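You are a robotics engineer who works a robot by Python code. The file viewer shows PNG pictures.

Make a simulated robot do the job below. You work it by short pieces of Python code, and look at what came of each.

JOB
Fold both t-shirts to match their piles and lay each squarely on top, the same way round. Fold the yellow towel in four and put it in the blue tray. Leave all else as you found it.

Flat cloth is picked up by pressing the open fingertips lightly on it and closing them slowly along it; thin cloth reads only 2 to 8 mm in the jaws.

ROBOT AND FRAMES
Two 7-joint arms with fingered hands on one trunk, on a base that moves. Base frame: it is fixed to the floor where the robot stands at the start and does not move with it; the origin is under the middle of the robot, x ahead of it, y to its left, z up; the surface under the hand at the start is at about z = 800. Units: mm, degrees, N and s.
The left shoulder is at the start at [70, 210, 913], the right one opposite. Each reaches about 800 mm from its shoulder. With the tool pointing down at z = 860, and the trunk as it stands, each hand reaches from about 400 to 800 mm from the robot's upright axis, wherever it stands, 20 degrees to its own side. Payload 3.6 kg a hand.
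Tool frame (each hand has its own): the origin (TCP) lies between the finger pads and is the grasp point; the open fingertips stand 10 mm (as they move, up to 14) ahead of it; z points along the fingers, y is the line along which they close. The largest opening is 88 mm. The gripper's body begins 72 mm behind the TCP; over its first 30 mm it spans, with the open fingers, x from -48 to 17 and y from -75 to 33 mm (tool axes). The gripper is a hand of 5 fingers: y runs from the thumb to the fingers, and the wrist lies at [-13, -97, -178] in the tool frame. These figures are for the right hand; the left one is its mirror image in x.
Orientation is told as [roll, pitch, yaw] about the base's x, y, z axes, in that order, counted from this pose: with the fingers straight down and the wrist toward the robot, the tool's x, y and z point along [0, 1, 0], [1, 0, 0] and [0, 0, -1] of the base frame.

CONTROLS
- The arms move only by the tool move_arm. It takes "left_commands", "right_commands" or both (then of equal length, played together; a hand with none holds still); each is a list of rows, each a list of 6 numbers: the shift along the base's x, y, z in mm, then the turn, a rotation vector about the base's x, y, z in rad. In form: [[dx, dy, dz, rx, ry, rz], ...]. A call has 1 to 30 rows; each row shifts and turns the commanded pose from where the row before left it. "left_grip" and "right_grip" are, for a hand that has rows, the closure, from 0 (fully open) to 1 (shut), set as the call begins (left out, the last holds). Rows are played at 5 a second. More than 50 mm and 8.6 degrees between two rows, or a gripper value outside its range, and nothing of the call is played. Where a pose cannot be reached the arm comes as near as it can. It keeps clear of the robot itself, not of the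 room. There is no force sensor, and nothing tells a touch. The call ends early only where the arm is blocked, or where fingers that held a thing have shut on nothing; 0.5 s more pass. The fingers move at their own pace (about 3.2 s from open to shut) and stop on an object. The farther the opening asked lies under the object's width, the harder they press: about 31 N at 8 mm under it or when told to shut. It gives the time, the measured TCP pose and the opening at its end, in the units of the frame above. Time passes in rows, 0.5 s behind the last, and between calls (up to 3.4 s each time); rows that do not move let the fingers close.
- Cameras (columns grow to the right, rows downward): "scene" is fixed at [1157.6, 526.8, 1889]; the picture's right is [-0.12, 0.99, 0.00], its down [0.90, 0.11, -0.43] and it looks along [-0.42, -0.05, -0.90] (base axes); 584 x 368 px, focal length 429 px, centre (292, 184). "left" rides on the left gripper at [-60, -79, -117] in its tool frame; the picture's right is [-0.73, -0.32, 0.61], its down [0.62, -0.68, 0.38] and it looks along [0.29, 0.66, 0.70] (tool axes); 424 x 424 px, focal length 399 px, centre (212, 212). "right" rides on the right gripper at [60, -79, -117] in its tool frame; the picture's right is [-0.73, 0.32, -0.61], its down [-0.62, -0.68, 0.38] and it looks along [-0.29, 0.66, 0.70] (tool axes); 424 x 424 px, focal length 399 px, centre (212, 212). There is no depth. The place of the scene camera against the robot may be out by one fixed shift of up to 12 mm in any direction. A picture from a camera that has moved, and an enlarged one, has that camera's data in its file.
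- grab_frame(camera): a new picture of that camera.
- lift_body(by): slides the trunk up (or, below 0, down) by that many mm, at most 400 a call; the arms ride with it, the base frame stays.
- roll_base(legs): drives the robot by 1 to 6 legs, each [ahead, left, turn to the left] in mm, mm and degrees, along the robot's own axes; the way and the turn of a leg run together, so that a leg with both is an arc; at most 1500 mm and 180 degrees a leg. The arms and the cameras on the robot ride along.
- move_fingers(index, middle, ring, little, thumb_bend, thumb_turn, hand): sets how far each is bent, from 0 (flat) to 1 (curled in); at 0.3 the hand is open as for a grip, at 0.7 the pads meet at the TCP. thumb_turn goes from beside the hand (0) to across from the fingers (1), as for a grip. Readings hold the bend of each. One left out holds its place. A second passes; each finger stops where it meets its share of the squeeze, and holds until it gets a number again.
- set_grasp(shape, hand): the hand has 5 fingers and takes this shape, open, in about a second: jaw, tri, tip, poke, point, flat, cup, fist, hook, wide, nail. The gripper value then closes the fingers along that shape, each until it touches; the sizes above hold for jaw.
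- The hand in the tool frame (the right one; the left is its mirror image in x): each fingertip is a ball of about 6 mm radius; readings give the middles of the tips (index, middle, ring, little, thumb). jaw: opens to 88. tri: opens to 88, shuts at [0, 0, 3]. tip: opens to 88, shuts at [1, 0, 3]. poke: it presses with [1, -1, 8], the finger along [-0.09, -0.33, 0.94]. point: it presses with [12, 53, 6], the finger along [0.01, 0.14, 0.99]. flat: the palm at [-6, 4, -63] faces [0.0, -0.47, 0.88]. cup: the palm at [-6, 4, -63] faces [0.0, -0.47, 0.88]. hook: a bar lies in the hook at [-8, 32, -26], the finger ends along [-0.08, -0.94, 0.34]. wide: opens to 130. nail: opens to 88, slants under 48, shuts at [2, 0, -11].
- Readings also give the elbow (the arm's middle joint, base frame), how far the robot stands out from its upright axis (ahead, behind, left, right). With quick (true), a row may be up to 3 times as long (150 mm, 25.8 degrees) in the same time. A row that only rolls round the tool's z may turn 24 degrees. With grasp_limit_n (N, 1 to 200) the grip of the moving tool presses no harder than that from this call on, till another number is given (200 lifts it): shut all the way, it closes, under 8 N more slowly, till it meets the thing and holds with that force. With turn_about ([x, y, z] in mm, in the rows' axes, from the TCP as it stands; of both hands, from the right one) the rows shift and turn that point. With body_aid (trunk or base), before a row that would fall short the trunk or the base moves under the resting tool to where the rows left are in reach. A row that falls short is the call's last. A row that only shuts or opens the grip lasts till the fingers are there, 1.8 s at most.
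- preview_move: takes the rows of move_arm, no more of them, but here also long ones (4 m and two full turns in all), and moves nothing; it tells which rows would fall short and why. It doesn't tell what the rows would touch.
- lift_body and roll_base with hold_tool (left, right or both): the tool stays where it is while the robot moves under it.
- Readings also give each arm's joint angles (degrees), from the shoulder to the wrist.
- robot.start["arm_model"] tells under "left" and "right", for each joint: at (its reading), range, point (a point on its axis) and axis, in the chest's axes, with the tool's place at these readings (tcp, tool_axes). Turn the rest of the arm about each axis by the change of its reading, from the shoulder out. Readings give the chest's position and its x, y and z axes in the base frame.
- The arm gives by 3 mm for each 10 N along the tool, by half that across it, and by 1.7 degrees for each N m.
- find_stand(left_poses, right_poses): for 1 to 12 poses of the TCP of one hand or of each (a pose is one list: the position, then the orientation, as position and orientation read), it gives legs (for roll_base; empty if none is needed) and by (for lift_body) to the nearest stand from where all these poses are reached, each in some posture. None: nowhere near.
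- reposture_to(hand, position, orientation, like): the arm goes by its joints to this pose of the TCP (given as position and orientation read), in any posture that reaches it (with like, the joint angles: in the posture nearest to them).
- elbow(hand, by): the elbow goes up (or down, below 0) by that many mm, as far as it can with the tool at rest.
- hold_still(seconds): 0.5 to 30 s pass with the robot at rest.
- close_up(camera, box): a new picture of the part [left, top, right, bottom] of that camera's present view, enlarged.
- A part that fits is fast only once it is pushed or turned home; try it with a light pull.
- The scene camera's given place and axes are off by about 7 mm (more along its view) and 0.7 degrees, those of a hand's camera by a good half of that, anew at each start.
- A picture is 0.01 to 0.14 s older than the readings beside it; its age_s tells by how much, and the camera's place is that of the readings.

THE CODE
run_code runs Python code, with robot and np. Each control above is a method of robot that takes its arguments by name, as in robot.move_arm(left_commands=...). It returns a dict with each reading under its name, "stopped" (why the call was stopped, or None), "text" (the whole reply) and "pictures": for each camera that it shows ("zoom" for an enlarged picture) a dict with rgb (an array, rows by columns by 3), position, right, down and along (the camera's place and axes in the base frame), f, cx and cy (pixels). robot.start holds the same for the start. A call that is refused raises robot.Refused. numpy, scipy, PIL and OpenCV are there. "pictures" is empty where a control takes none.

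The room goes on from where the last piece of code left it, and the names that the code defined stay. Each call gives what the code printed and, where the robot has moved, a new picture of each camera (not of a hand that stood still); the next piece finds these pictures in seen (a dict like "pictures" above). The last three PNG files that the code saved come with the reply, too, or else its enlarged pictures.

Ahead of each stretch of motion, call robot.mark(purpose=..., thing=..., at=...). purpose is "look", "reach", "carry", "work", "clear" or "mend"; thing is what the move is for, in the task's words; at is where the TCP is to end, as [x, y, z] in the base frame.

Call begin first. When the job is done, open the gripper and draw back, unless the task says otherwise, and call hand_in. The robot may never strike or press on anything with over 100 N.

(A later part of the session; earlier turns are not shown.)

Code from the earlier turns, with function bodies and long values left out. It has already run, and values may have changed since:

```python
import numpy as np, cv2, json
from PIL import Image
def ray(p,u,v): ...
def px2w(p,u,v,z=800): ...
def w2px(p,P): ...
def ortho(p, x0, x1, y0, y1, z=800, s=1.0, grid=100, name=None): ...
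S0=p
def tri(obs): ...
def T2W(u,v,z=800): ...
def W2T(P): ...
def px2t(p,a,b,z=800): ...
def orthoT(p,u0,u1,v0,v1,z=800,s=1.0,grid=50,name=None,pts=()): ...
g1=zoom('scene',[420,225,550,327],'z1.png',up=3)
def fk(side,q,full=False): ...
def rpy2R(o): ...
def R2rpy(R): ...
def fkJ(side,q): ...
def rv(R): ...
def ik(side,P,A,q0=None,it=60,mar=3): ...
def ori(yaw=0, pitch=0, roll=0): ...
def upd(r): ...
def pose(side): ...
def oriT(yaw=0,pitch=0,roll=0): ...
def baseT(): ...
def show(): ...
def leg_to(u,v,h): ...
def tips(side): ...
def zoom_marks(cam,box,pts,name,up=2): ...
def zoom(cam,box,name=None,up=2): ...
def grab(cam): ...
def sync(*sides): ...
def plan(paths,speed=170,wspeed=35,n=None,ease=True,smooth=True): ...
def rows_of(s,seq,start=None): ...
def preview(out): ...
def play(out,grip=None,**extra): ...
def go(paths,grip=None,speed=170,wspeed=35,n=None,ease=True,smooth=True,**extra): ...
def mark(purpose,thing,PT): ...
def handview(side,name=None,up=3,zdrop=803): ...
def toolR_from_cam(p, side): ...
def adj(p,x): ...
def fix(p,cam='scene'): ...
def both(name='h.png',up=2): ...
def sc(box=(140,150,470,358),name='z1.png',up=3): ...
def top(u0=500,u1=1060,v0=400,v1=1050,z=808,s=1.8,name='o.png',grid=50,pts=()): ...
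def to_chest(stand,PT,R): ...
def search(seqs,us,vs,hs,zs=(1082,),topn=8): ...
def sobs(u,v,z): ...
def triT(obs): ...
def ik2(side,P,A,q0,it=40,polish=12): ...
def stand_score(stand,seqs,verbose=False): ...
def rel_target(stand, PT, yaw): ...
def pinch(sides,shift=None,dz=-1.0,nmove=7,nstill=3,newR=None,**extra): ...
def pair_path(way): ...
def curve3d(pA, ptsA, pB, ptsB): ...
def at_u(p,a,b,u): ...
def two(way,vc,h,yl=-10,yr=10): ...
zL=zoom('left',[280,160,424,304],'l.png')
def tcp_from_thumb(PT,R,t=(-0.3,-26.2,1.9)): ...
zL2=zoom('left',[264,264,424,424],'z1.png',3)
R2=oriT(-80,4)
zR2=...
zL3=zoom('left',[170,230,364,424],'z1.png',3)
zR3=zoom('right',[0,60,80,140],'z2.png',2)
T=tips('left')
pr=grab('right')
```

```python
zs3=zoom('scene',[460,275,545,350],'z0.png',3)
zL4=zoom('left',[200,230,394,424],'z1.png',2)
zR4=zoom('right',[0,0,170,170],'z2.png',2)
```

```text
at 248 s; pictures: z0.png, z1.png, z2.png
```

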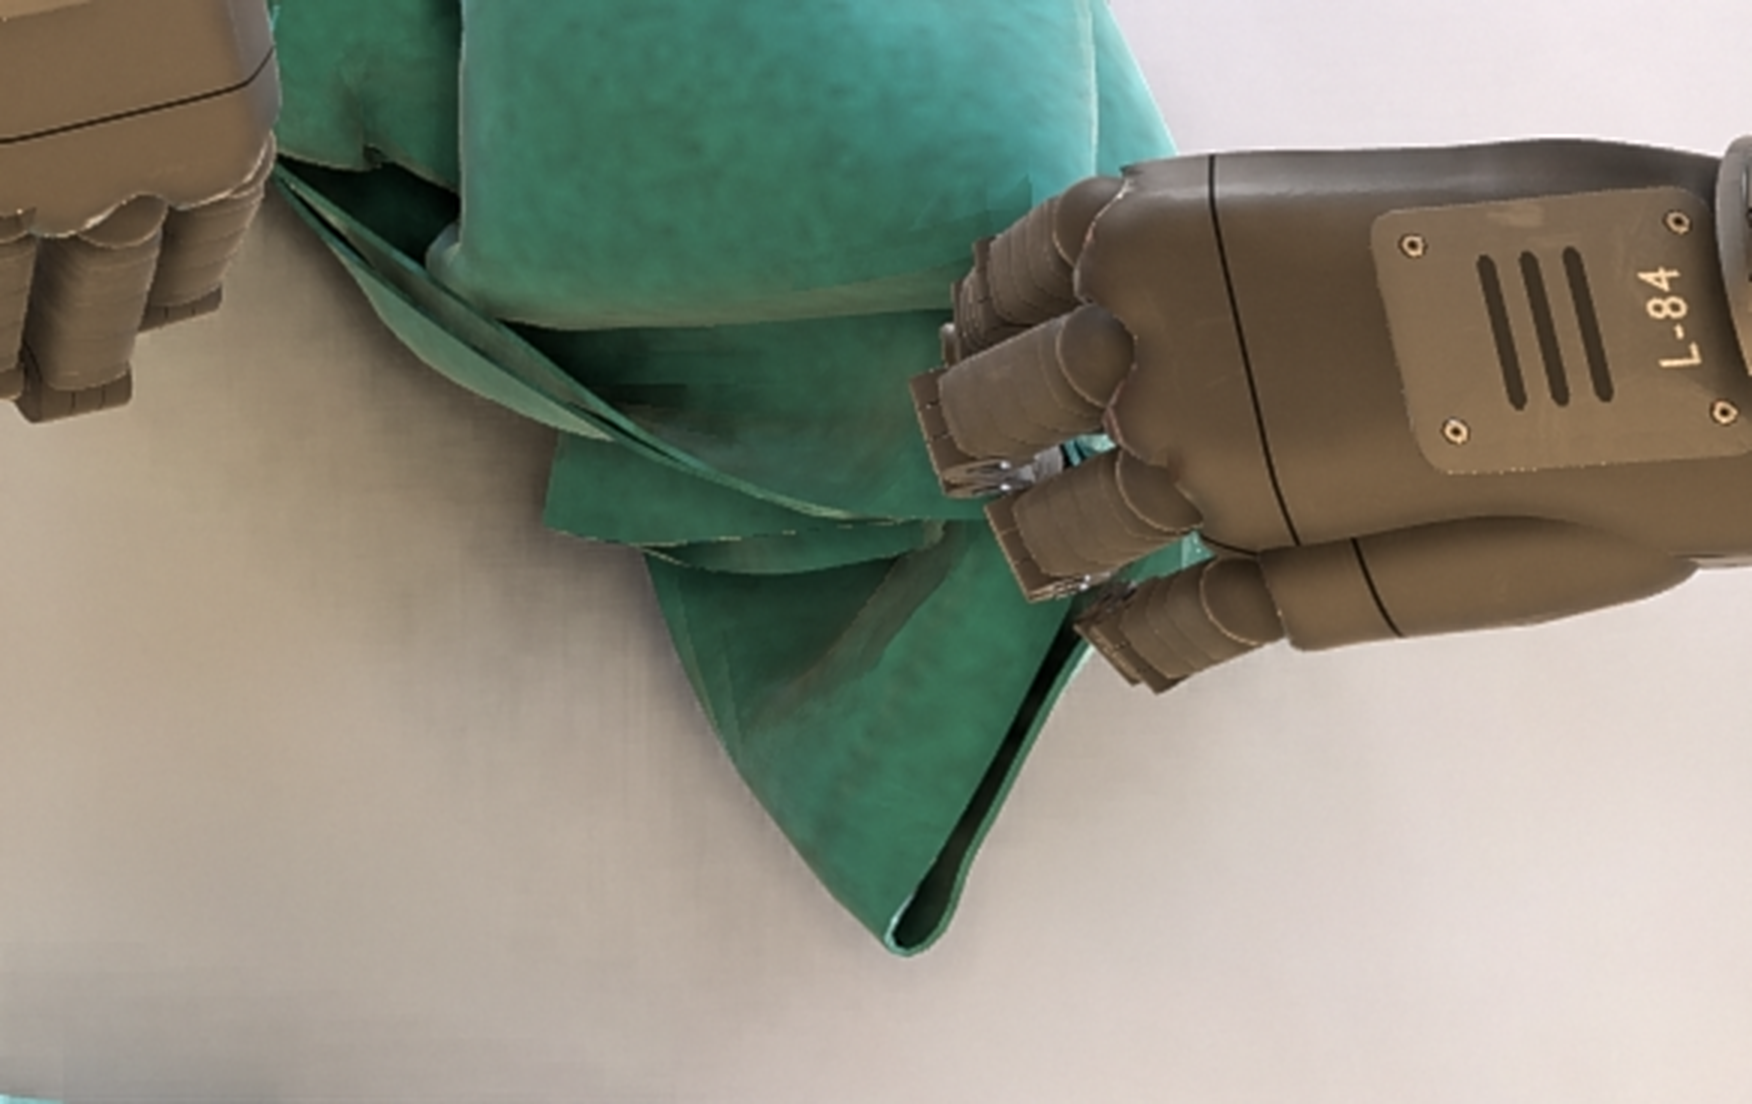

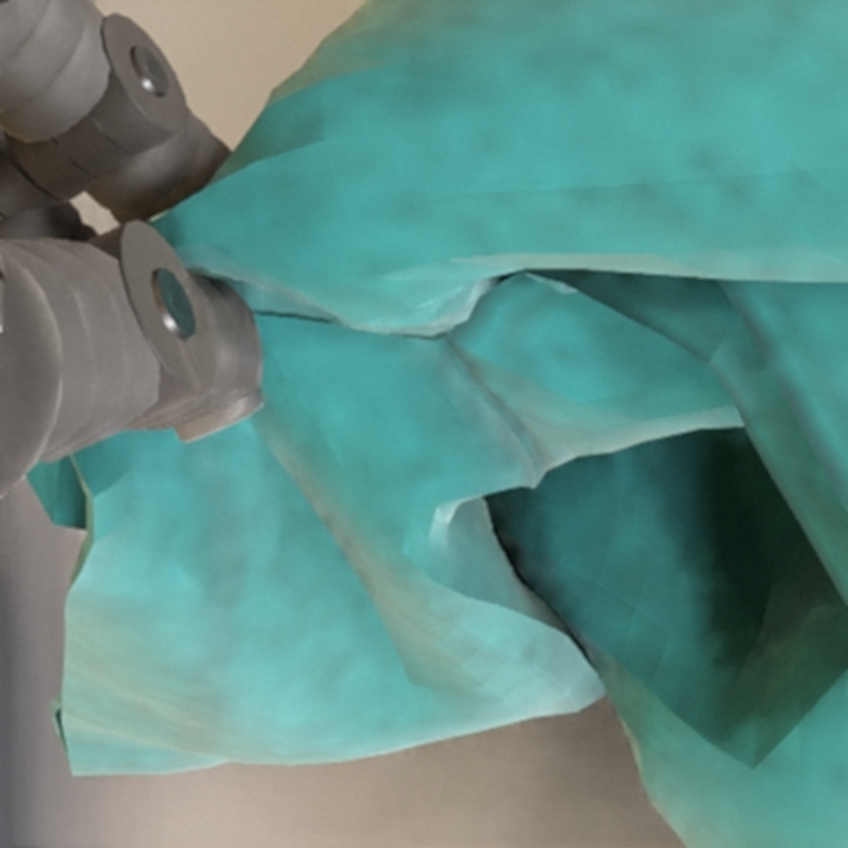

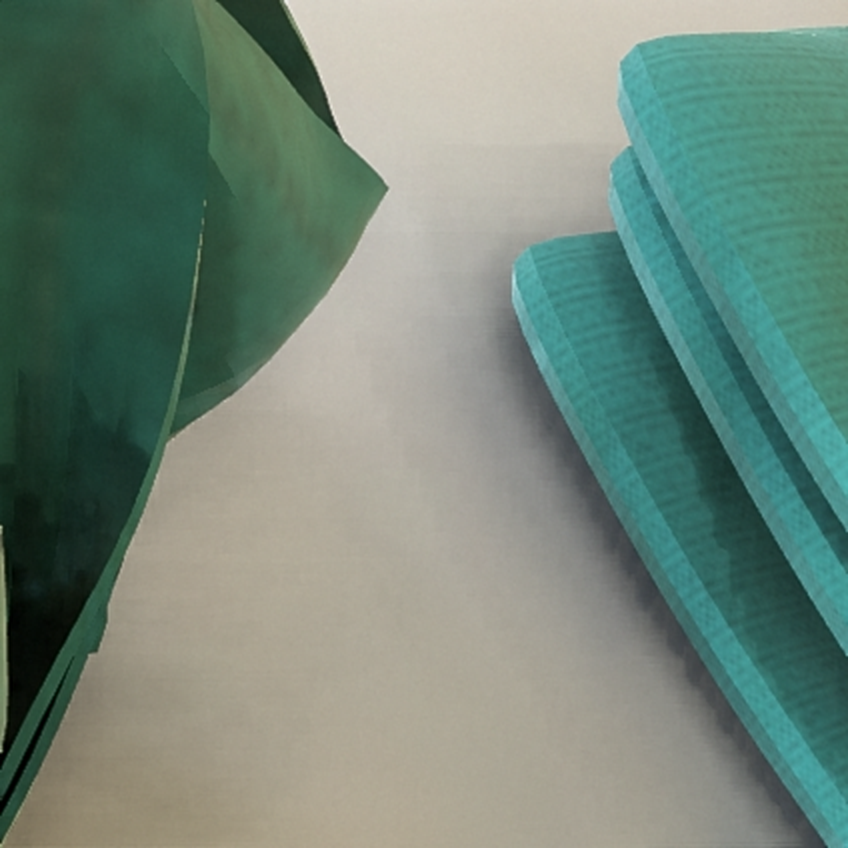

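```python
for z in (803,820,840,860): print(z,px2t(zs3,545/3,525/3,z),px2t(zs3,940/3,530/3,z),px2t(zs3,280/3,170/3,z))
print('tip',triT([(zs3,905/3,950/3),(zR4,388/2,188/2),(zL4,72/2,775/2)]))
hR=[(x/2,y/2) for x,y in [(195,0),(210,115),(203,220),(185,350),(160,470),(110,590),(60,690),(0,810)]]
hS=[(x/3,y/3) for x,y in [(990,520),(850,517),(760,495),(620,425),(500,335),(380,240),(280,170)]]
curve3d(zR4,hR,zs3,hS)
zs4=zoom('scene',[470,290,520,322],'z0.png',2)
im=zs4['rgb'].astype(float); im=np.clip((im/255)**0.6*300-30,0,255).astype(np.uint8)
Image.fromarray(cv2.resize(im,None,fx=2.5,fy=2.5,interpolation=cv2.INTER_CUBIC)).save('z0.png')
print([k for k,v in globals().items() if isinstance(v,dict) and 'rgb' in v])
```

```text
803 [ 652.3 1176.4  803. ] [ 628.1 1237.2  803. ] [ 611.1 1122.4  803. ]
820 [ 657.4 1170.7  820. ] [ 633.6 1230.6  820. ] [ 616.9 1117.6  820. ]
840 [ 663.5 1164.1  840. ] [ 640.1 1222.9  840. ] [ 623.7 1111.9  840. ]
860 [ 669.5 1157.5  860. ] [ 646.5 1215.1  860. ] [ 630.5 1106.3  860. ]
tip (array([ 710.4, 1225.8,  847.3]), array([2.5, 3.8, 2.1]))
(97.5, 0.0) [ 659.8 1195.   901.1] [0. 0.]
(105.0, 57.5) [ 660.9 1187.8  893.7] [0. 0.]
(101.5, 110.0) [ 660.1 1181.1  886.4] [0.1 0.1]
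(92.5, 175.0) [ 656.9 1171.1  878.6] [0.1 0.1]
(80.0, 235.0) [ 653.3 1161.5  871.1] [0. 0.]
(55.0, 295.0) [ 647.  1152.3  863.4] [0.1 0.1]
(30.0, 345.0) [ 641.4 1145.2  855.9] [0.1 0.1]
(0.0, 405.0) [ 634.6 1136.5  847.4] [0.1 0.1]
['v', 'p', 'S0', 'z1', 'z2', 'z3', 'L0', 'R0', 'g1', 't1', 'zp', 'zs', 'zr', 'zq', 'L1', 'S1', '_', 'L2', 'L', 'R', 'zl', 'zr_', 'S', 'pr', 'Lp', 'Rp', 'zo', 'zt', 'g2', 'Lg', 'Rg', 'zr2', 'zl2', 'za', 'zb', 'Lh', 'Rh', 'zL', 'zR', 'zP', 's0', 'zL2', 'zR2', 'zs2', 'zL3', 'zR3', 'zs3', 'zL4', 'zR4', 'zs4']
at 248 s; pictures: z0.png
```

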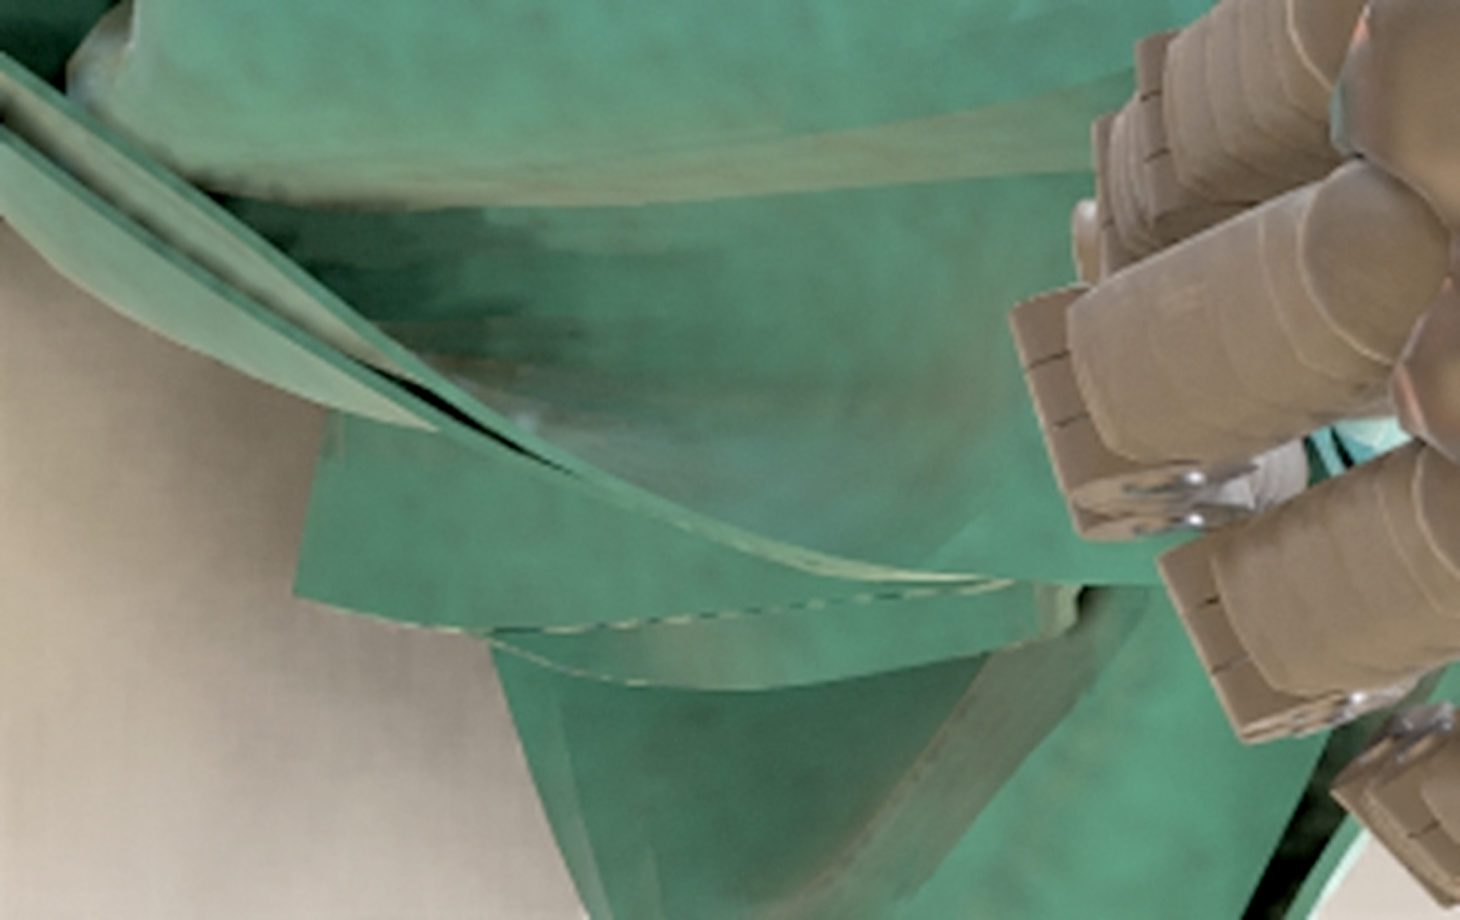

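```python
mark('reach','green t-shirt hem corner',(660,1160,830))
R3=oriT(78,35)
out=plan({'right':[((672,1072,880),R3)]},speed=120,wspeed=38); print(len(out['right'])); r=preview(out)
if 'every row is in reach' in r['text']:
    play(out); show()
    p,im=handview('right','h.png',3,zdrop=0)
    zR5=zoom('right',[0,100,220,320],'z2.png',3)
    zs5=zoom('scene',[430,225,560,345],'z0.png',2)
```

```text
9
every row is in reach
right fingertips at the last pose, as now bent (base frame): [[940.0, 876.0, 892.0], [952.0, 868.0, 892.0], [965.0, 862.0, 895.0], [974.0, 851.0, 904.0], [925.0, 835.0, 863.0]]
err {'right': array([-0. , -0.9, -0.1])} open [39.6]
left T [ 640.  1199.2  925.1] rpyT [  0.1  -3.9 -68.3] open 0.0 q [91, 31, -96, 78, 111, -47, -30]
right T [ 672.  1071.1  879.9] rpyT [  0.2 -35.1  77.9] open 39.6 q [62, 31, -62, 57, 134, -57, -82]
base [  43.  1144.1    0.7] chest z 1121.9 t 250.3
at 250 s; pictures: scene, right, h.png, z2.png, z0.png
```

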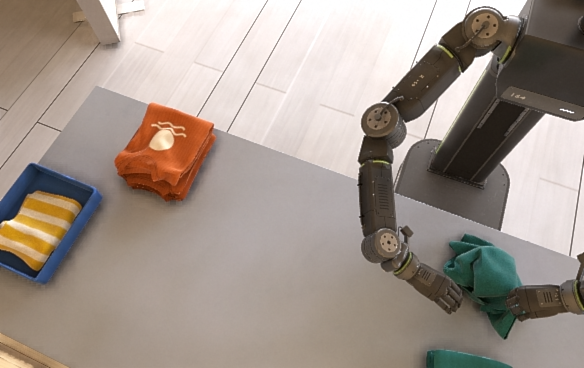

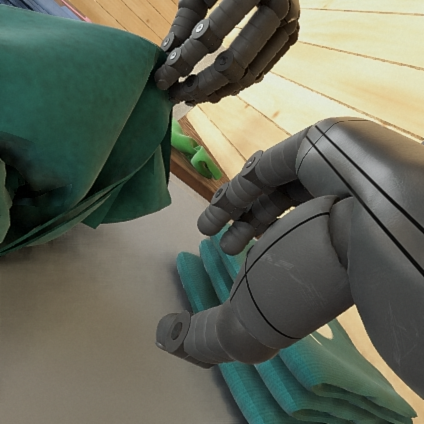

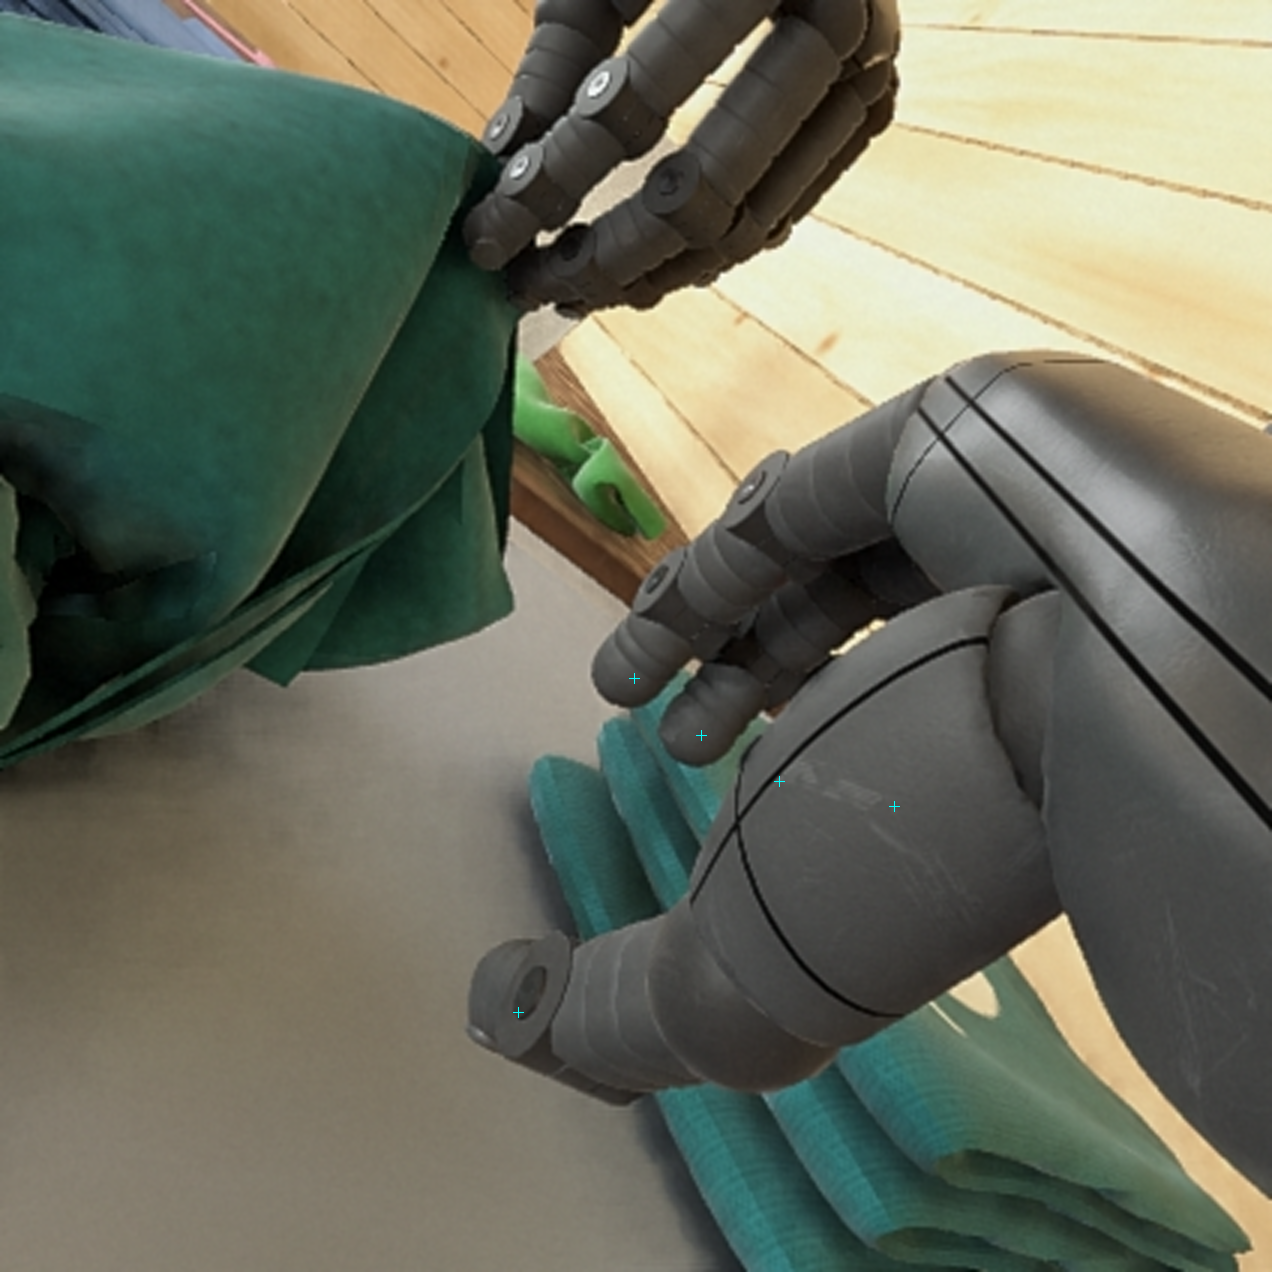

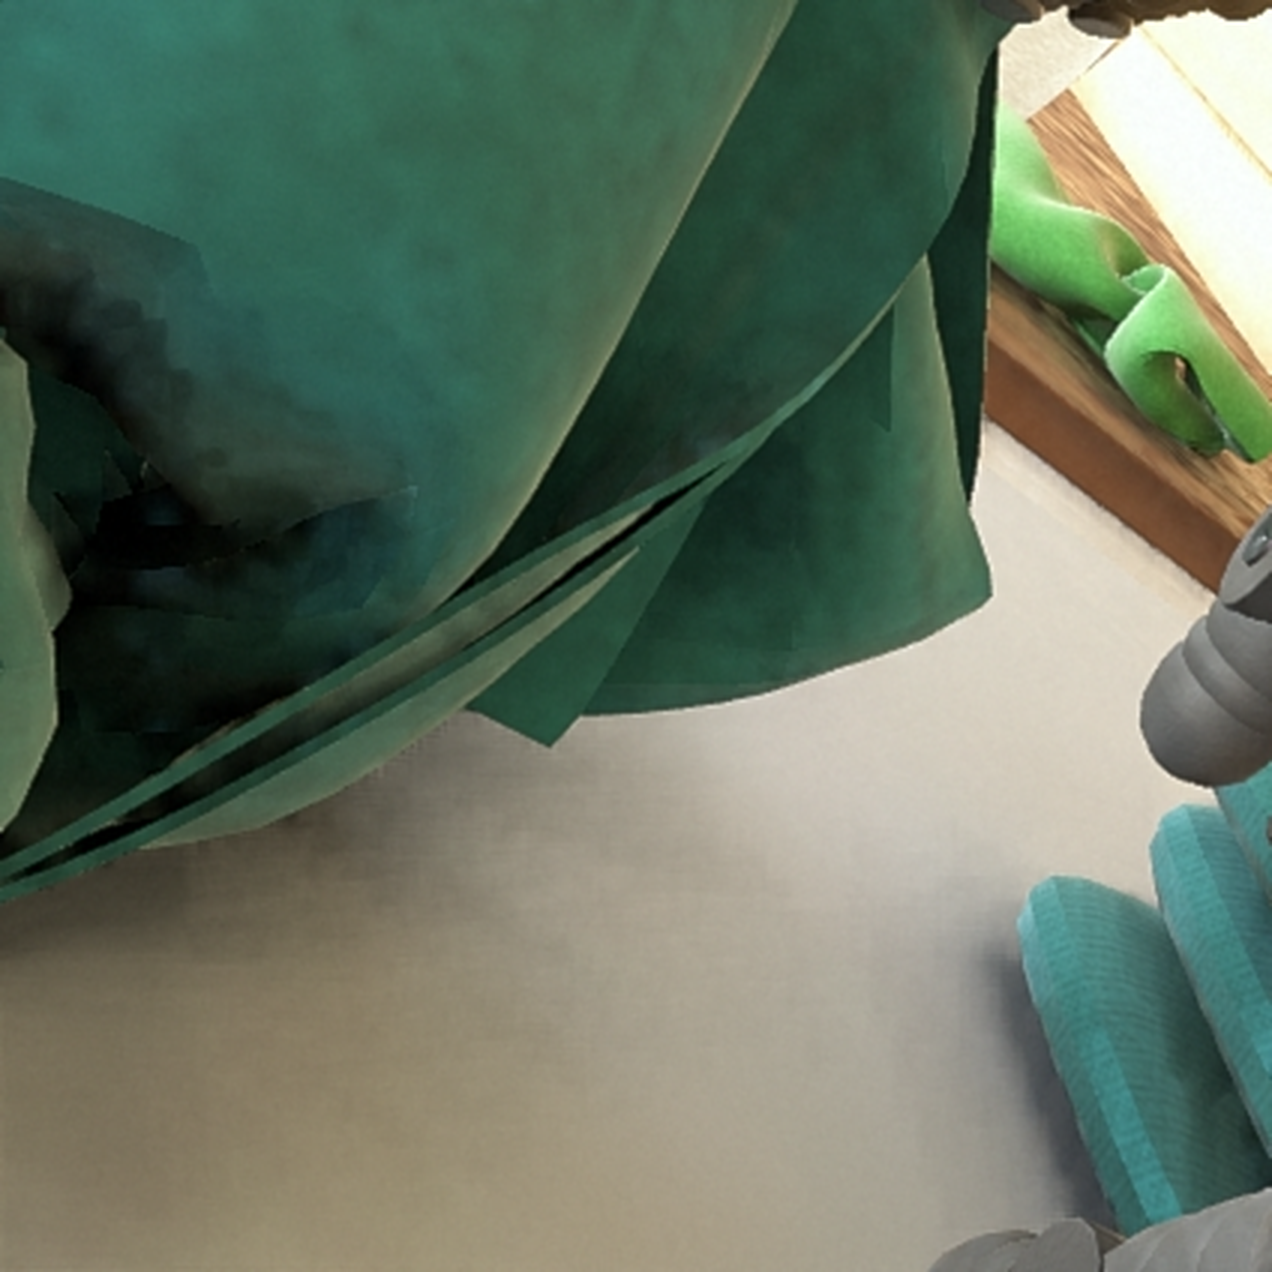

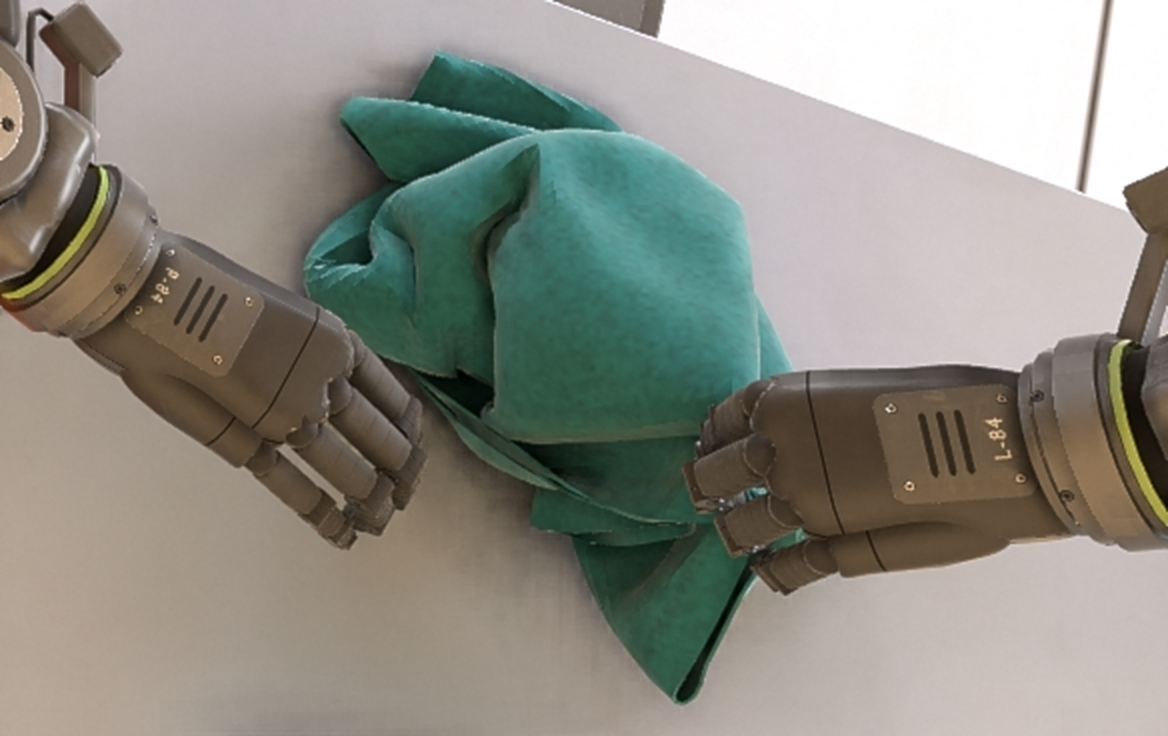

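```python
print('c2',triT([(zs3,545/3,525/3),(zR5,550/3,746/3)]))
print('tip',triT([(zs3,905/3,950/3),(zR5,990/3,595/3)]))
eS=[(x/3,y/3) for x,y in [(545,525),(600,540),(680,545),(800,532),(900,520)]]
eR=[(x/3,y/3) for x,y in [(580,712),(620,650),(660,580),(705,500)]]
print('hem2'); curve3d(zR5,eR,zs3,eS)
print('side2'); curve3d(zR5,[(510/3,728/3),(470/3,710/3)],zs3,[(545/3,525/3),(560/3,435/3),(570/3,380/3)])
print('sleeve edge'); curve3d(zR5,[(x/3,y/3) for x,y in [(585,715),(680,710),(800,685),(920,640)]],zs3,[(x/3,y/3) for x,y in [(620,480),(650,560),(680,660),(740,770),(890,935)]])
za2=zoom('scene',[455,228,505,290],'z0.png',2)
zR6=zoom('right',[110,0,200,110],'z1.png',2)
```

```text
c2 (array([ 659.3, 1168.4,  827.8]), array([0.5, 0.5]))
tip (array([ 709.4, 1224.4,  853.8]), array([0.4, 0.4]))
hem2
(193.33333333333334, 237.33333333333334) [ 660.2 1172.5  831.3] [0. 0.]
(206.66666666666666, 216.66666666666666) [ 660.5 1177.1  837.8] [0. 0.]
(220.0, 193.33333333333334) [ 660.3 1181.8  845.2] [0. 0.]
(235.0, 166.66666666666666) [ 659.4 1185.8  854.3] [0. 0.]
side2
(170.0, 242.66666666666666) [ 654.3 1168.   827.6] [0. 0.]
(156.66666666666666, 236.66666666666666) [ 649.8 1167.9  827. ] [0. 0.]
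sleeve edge
(195.0, 238.33333333333334) [ 667.6 1192.8  822.3] [0. 0.]
(226.66666666666666, 236.66666666666666) [ 677.7 1198.   827.1] [0. 0.]
(266.6666666666667, 228.33333333333334) [ 691.2 1208.6  834.3] [0. 0.]
(306.6666666666667, 213.33333333333334) [ 697.7 1206.3  849.2] [0.4 0.4]
at 250 s; pictures: z0.png, z1.png
```

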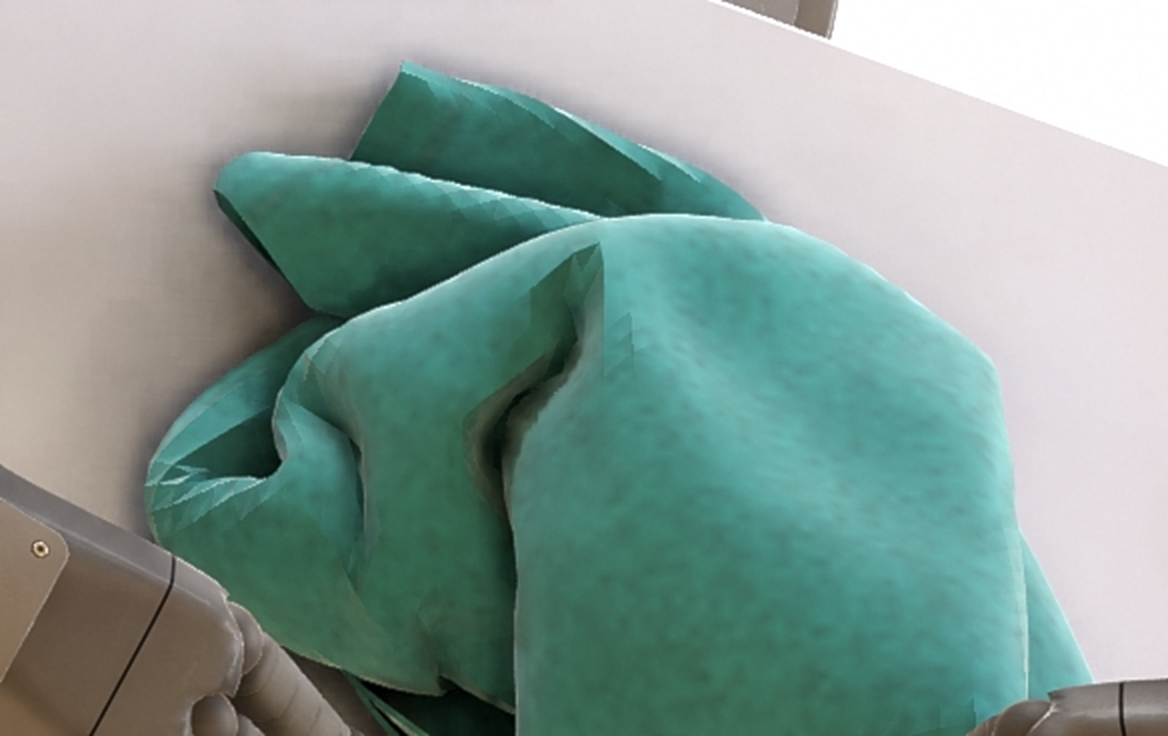

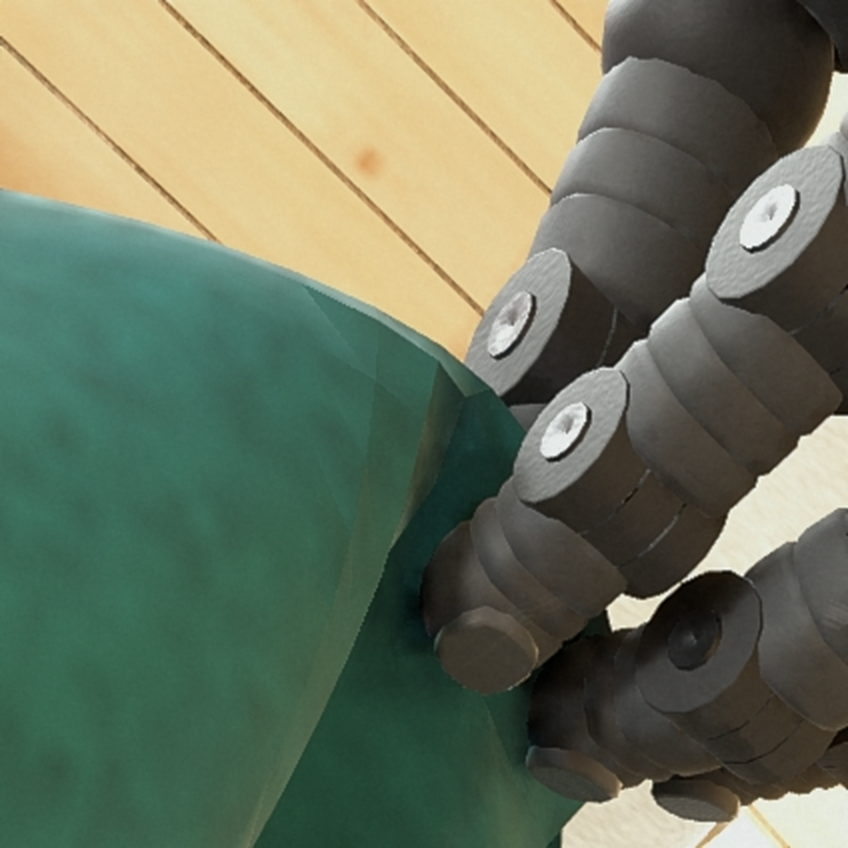

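```python
names=['z1','z2','z3','zp','zs','zr','zq','S1','zl','zr_','S','zo','zt','g1','g2','Lg','Rg','Lh','Rh','zP']
th=[]
for n in names:
    v_=globals()[n]
    if not(isinstance(v_,dict) and 'rgb' in v_): continue
    im=cv2.resize(v_['rgb'],(360,260)).copy(); cv2.putText(im,n,(5,20),cv2.FONT_HERSHEY_SIMPLEX,0.7,(255,0,255),2); th.append(im)
while len(th)%5: th.append(np.zeros_like(th[0]))
Image.fromarray(np.vstack([np.hstack(th[i:i+5]) for i in range(0,len(th),5)])).save('h.png')
import os; print([(f,os.path.getsize(f)) for f in os.listdir('.') if f.endswith('.png')])
```

```text
[('r.png', 495524), ('h0.png', 1305750), ('s.png', 1289668), ('h.png', 2425428), ('z0.png', 576269), ('z3.png', 463352), ('z1.png', 611177), ('o1.png', 539661), ('l.png', 440451), ('z2.png', 1064662), ('r0.png', 551901), ('o.png', 646298)]
at 250 s; pictures: h.png
```

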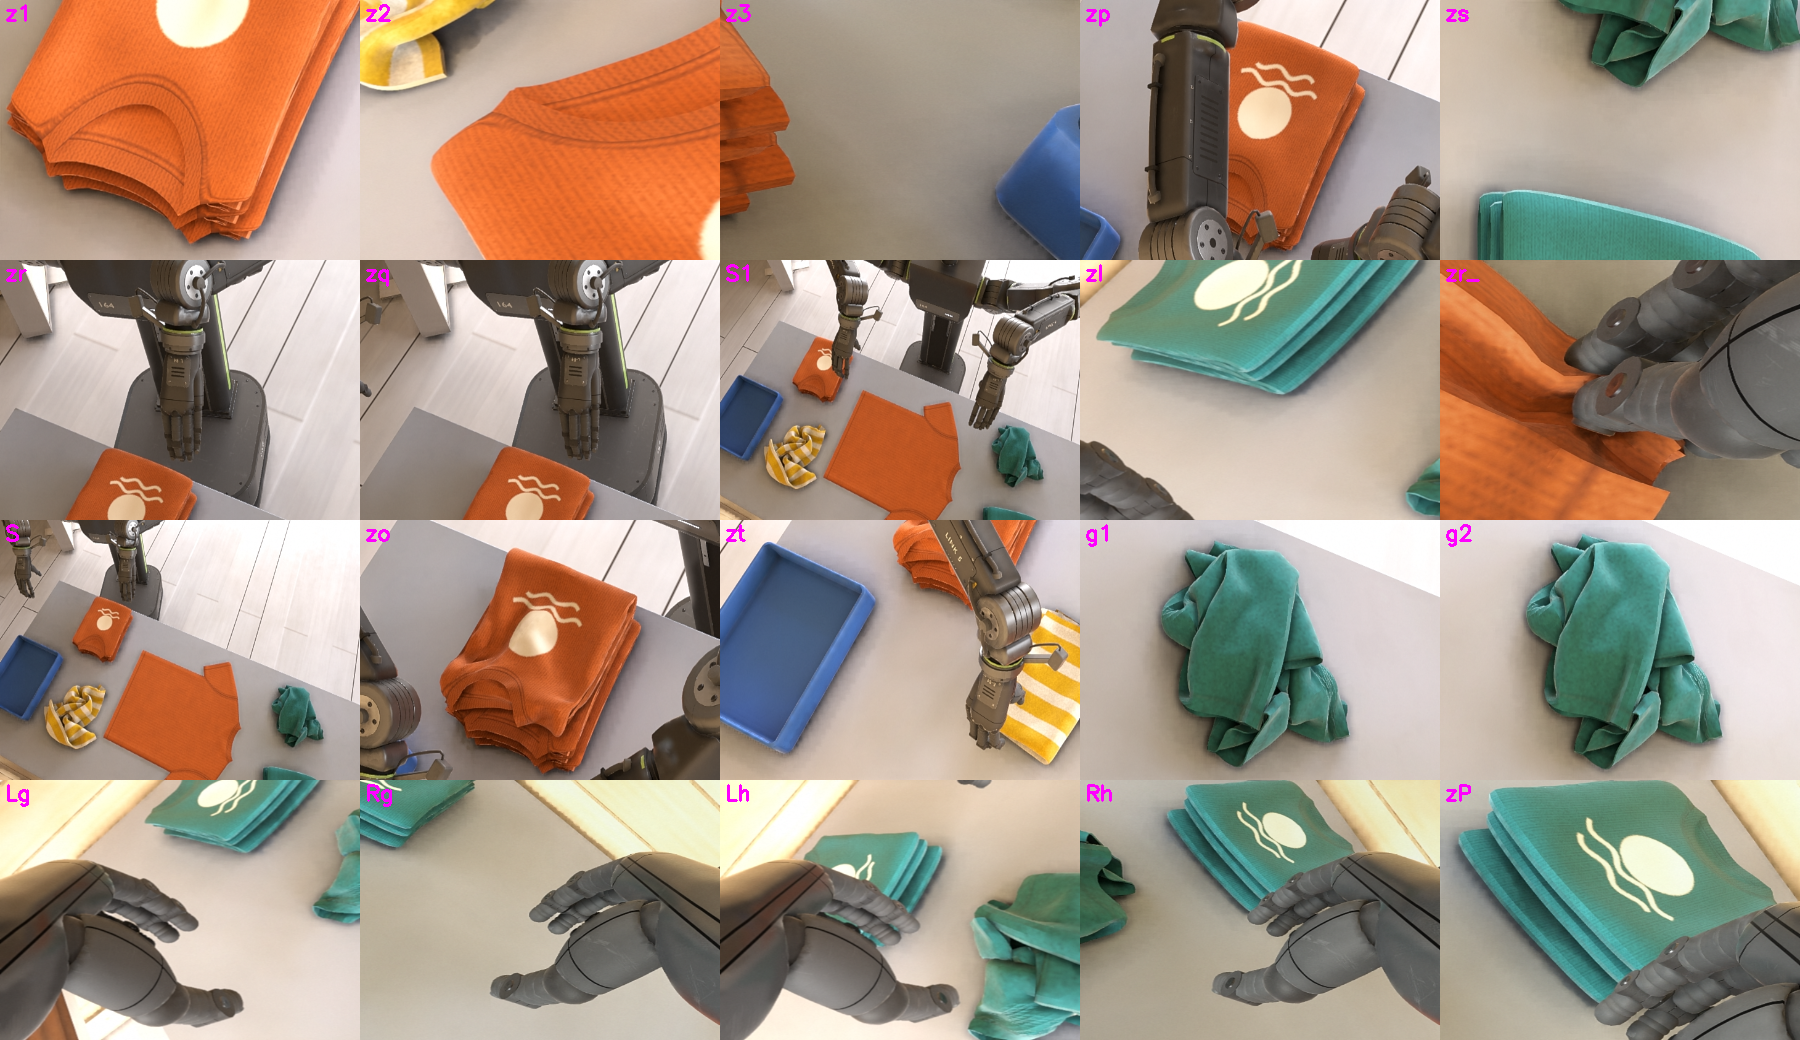

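```python
im=orthoT([fix(S0)],400,1100,350,1050,z=803,s=1.4,grid=50,name='o.png')
Image.fromarray(cv2.resize(g1['rgb'],None,fx=3,fy=3,interpolation=cv2.INTER_CUBIC)).save('z1.png')
zs6=zoom('scene',[485,285,535,345],'z0.png',2)
im=zs6['rgb'].astype(float); im=np.clip((im/255)**0.6*300-30,0,255).astype(np.uint8)
Image.fromarray(cv2.resize(im,None,fx=3,fy=3,interpolation=cv2.INTER_CUBIC)).save('z0.png')
```

```text
at 250 s; pictures: o.png, z1.png, z0.png
```

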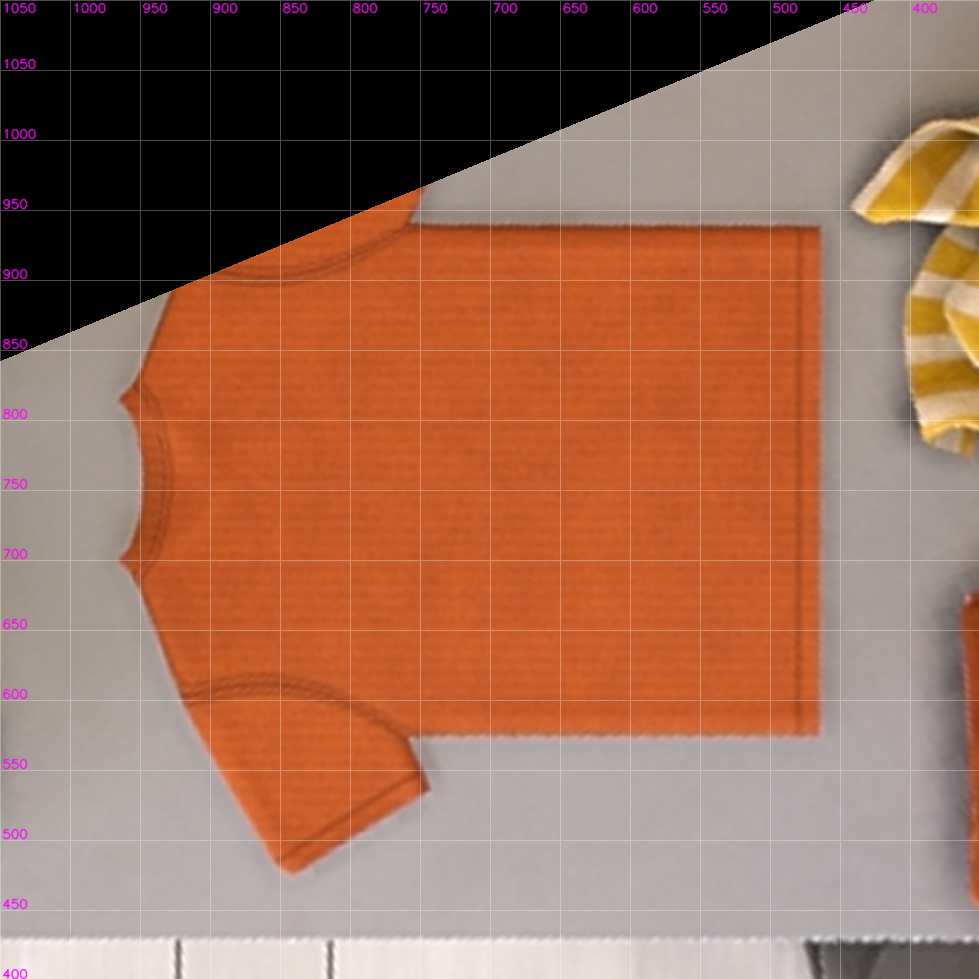

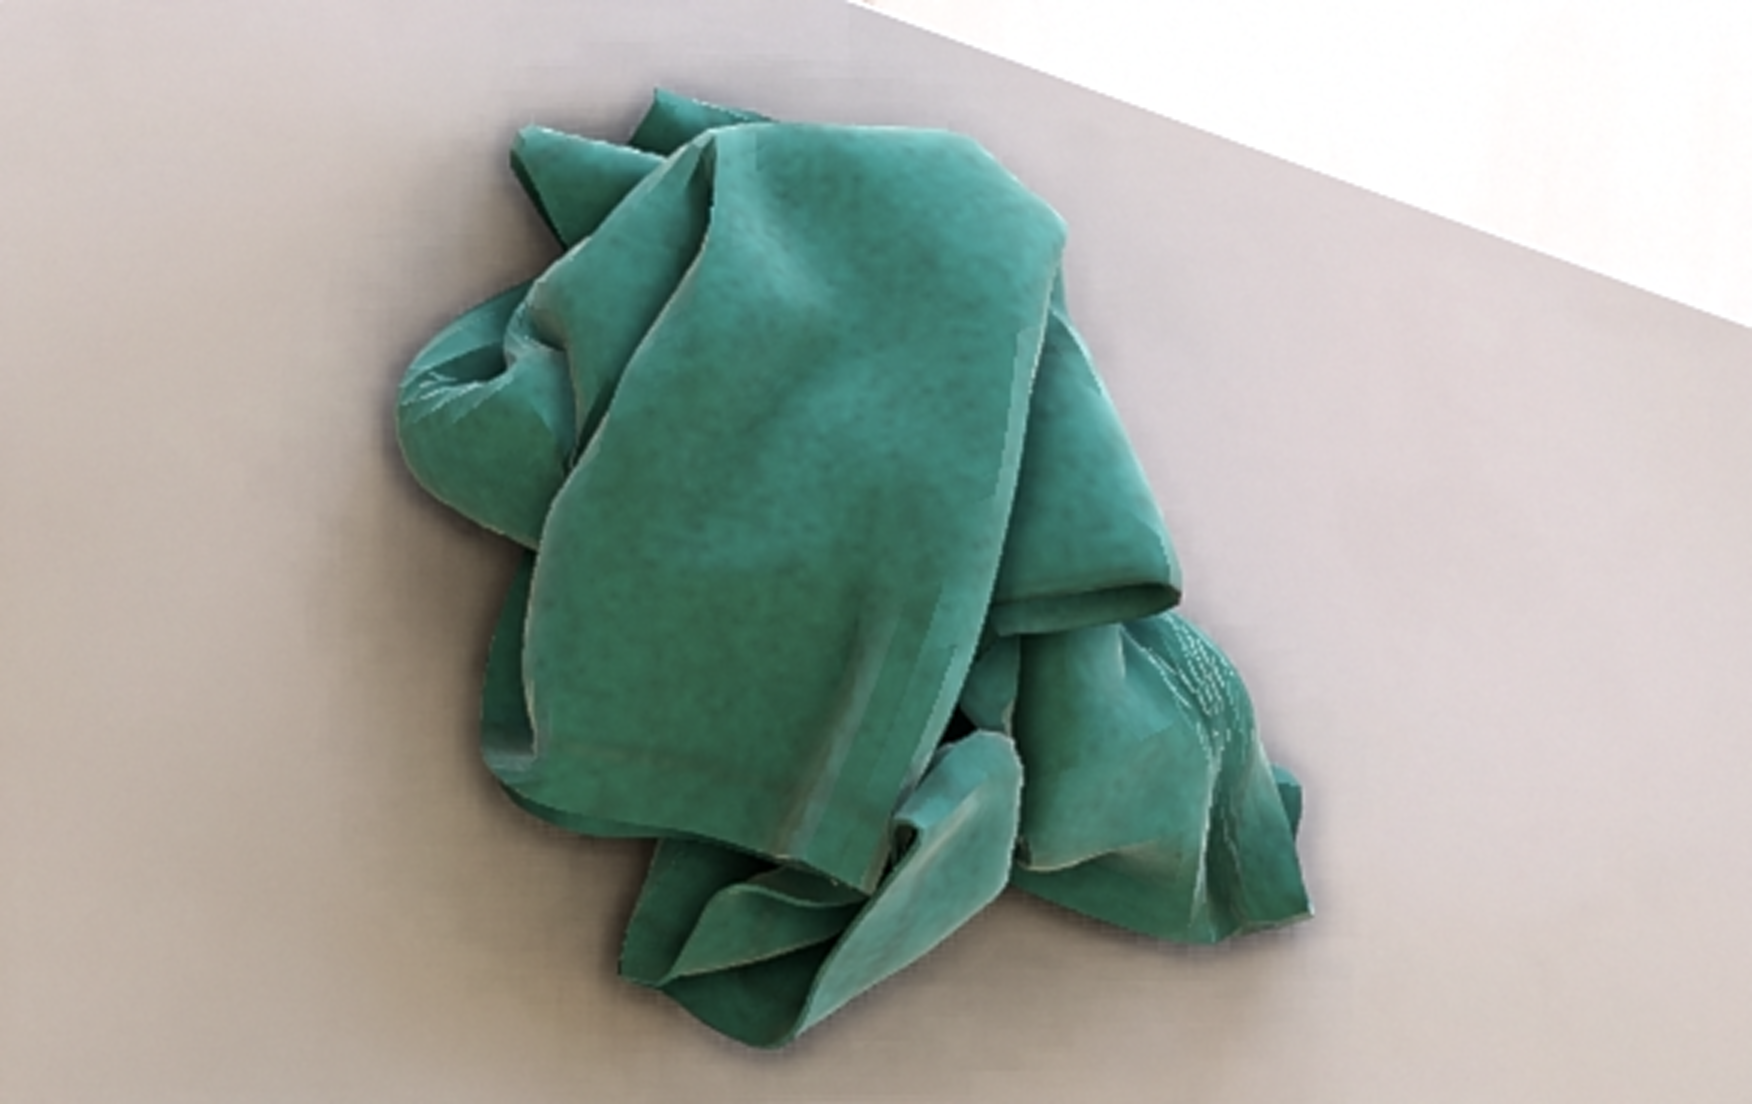

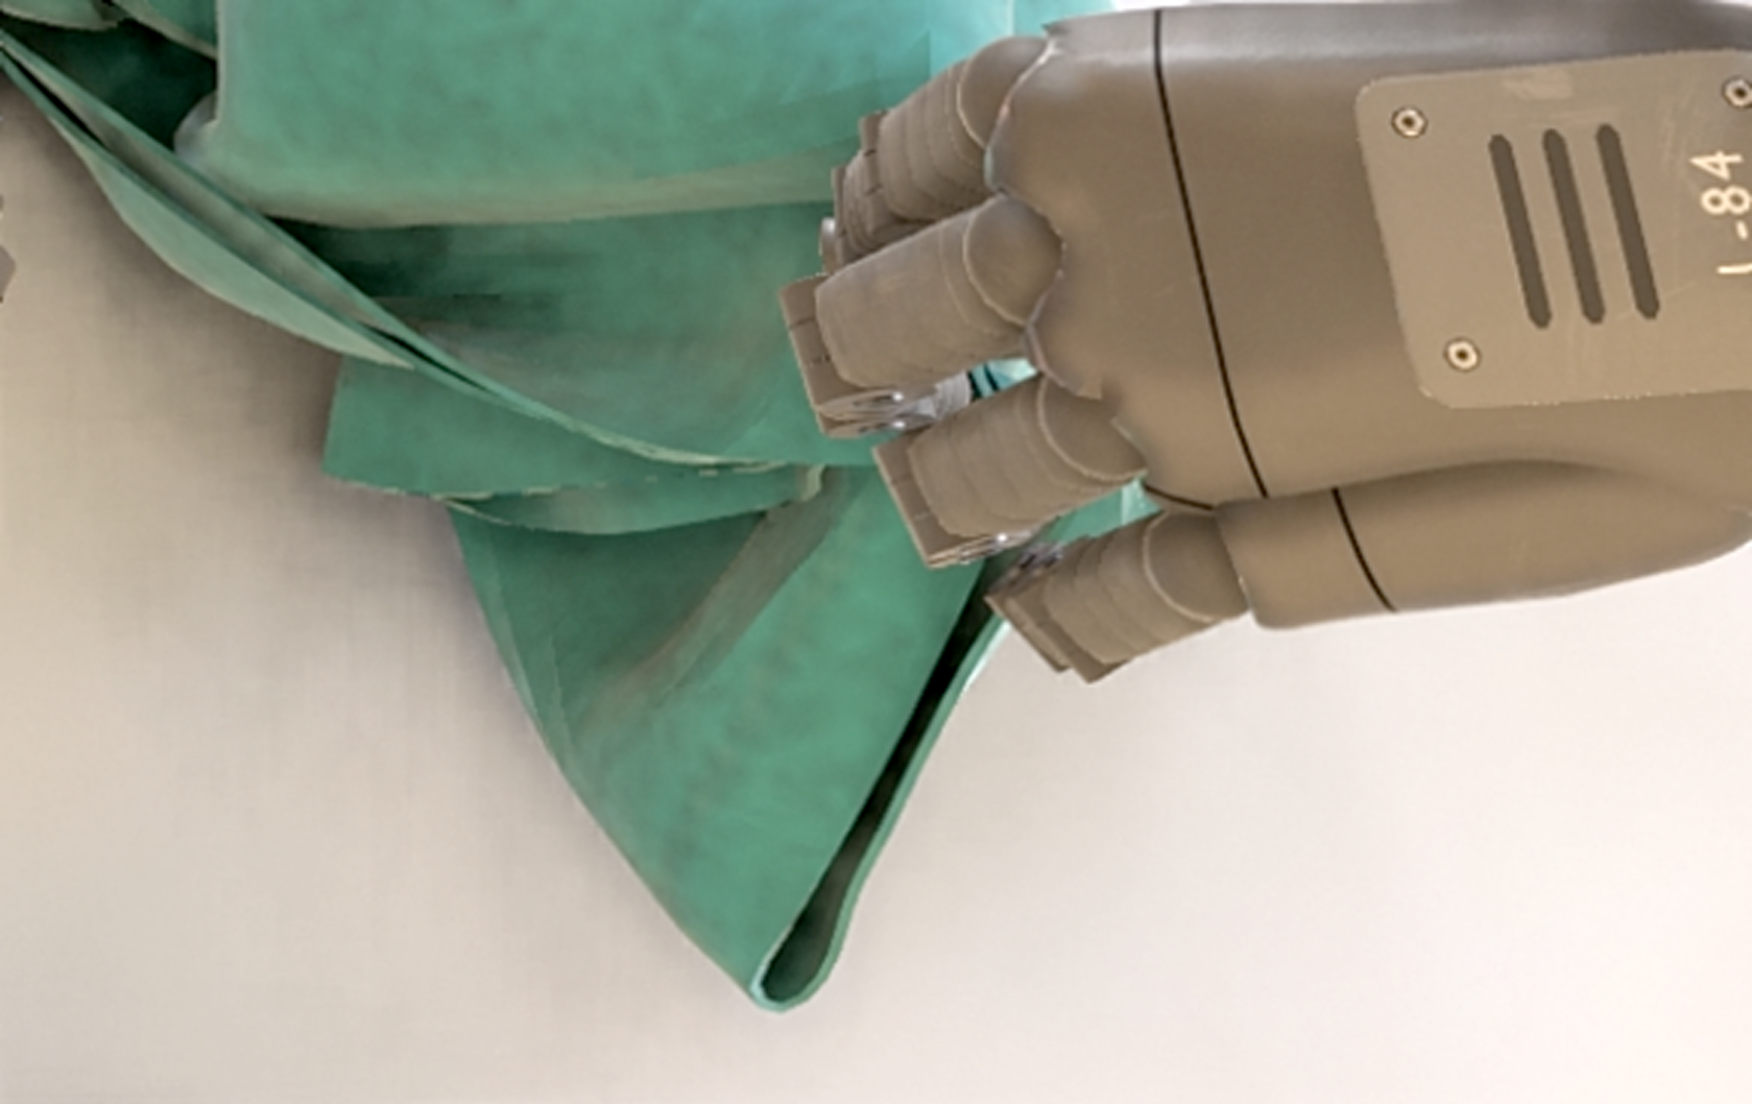

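```python
mark('carry','green t-shirt',(640,1225,1070))
out=plan({'left':[((640,1225,1070),oriT(-62,12))]},speed=130,wspeed=25); r=preview(out)
if 'every row is in reach' in r['text']:
    play(out); show()
    p,im=handview('right','h.png',3,zdrop=0)
    zs5=zoom('scene',[430,215,584,350],'z0.png',3)
    p,im=handview('left','z1.png',2,zdrop=0)
```

```text
every row is in reach
left fingertips at the last pose, as now bent (base frame): [[940.0, 1003.0, 1067.0], [954.0, 1007.0, 1066.0], [966.0, 1015.0, 1069.0], [977.0, 1019.0, 1081.0], [943.0, 1016.0, 1066.0]]
err {'left': array([-0.2, -0.3,  0.3])} open [0.0]
left T [ 639.8 1224.7 1070.3] rpyT [ -0.1 -11.8 -62. ] open 0.0 q [104, 38, -92, 82, 117, -52, -22]
right T [ 672.1 1071.3  879.8] rpyT [  0.2 -35.   77.9] open 39.6 q [62, 31, -62, 57, 134, -57, -82]
base [  43.  1144.1    0.7] chest z 1120.6 t 252.3
at 253 s; pictures: scene, left, h.png, z0.png, z1.png
```

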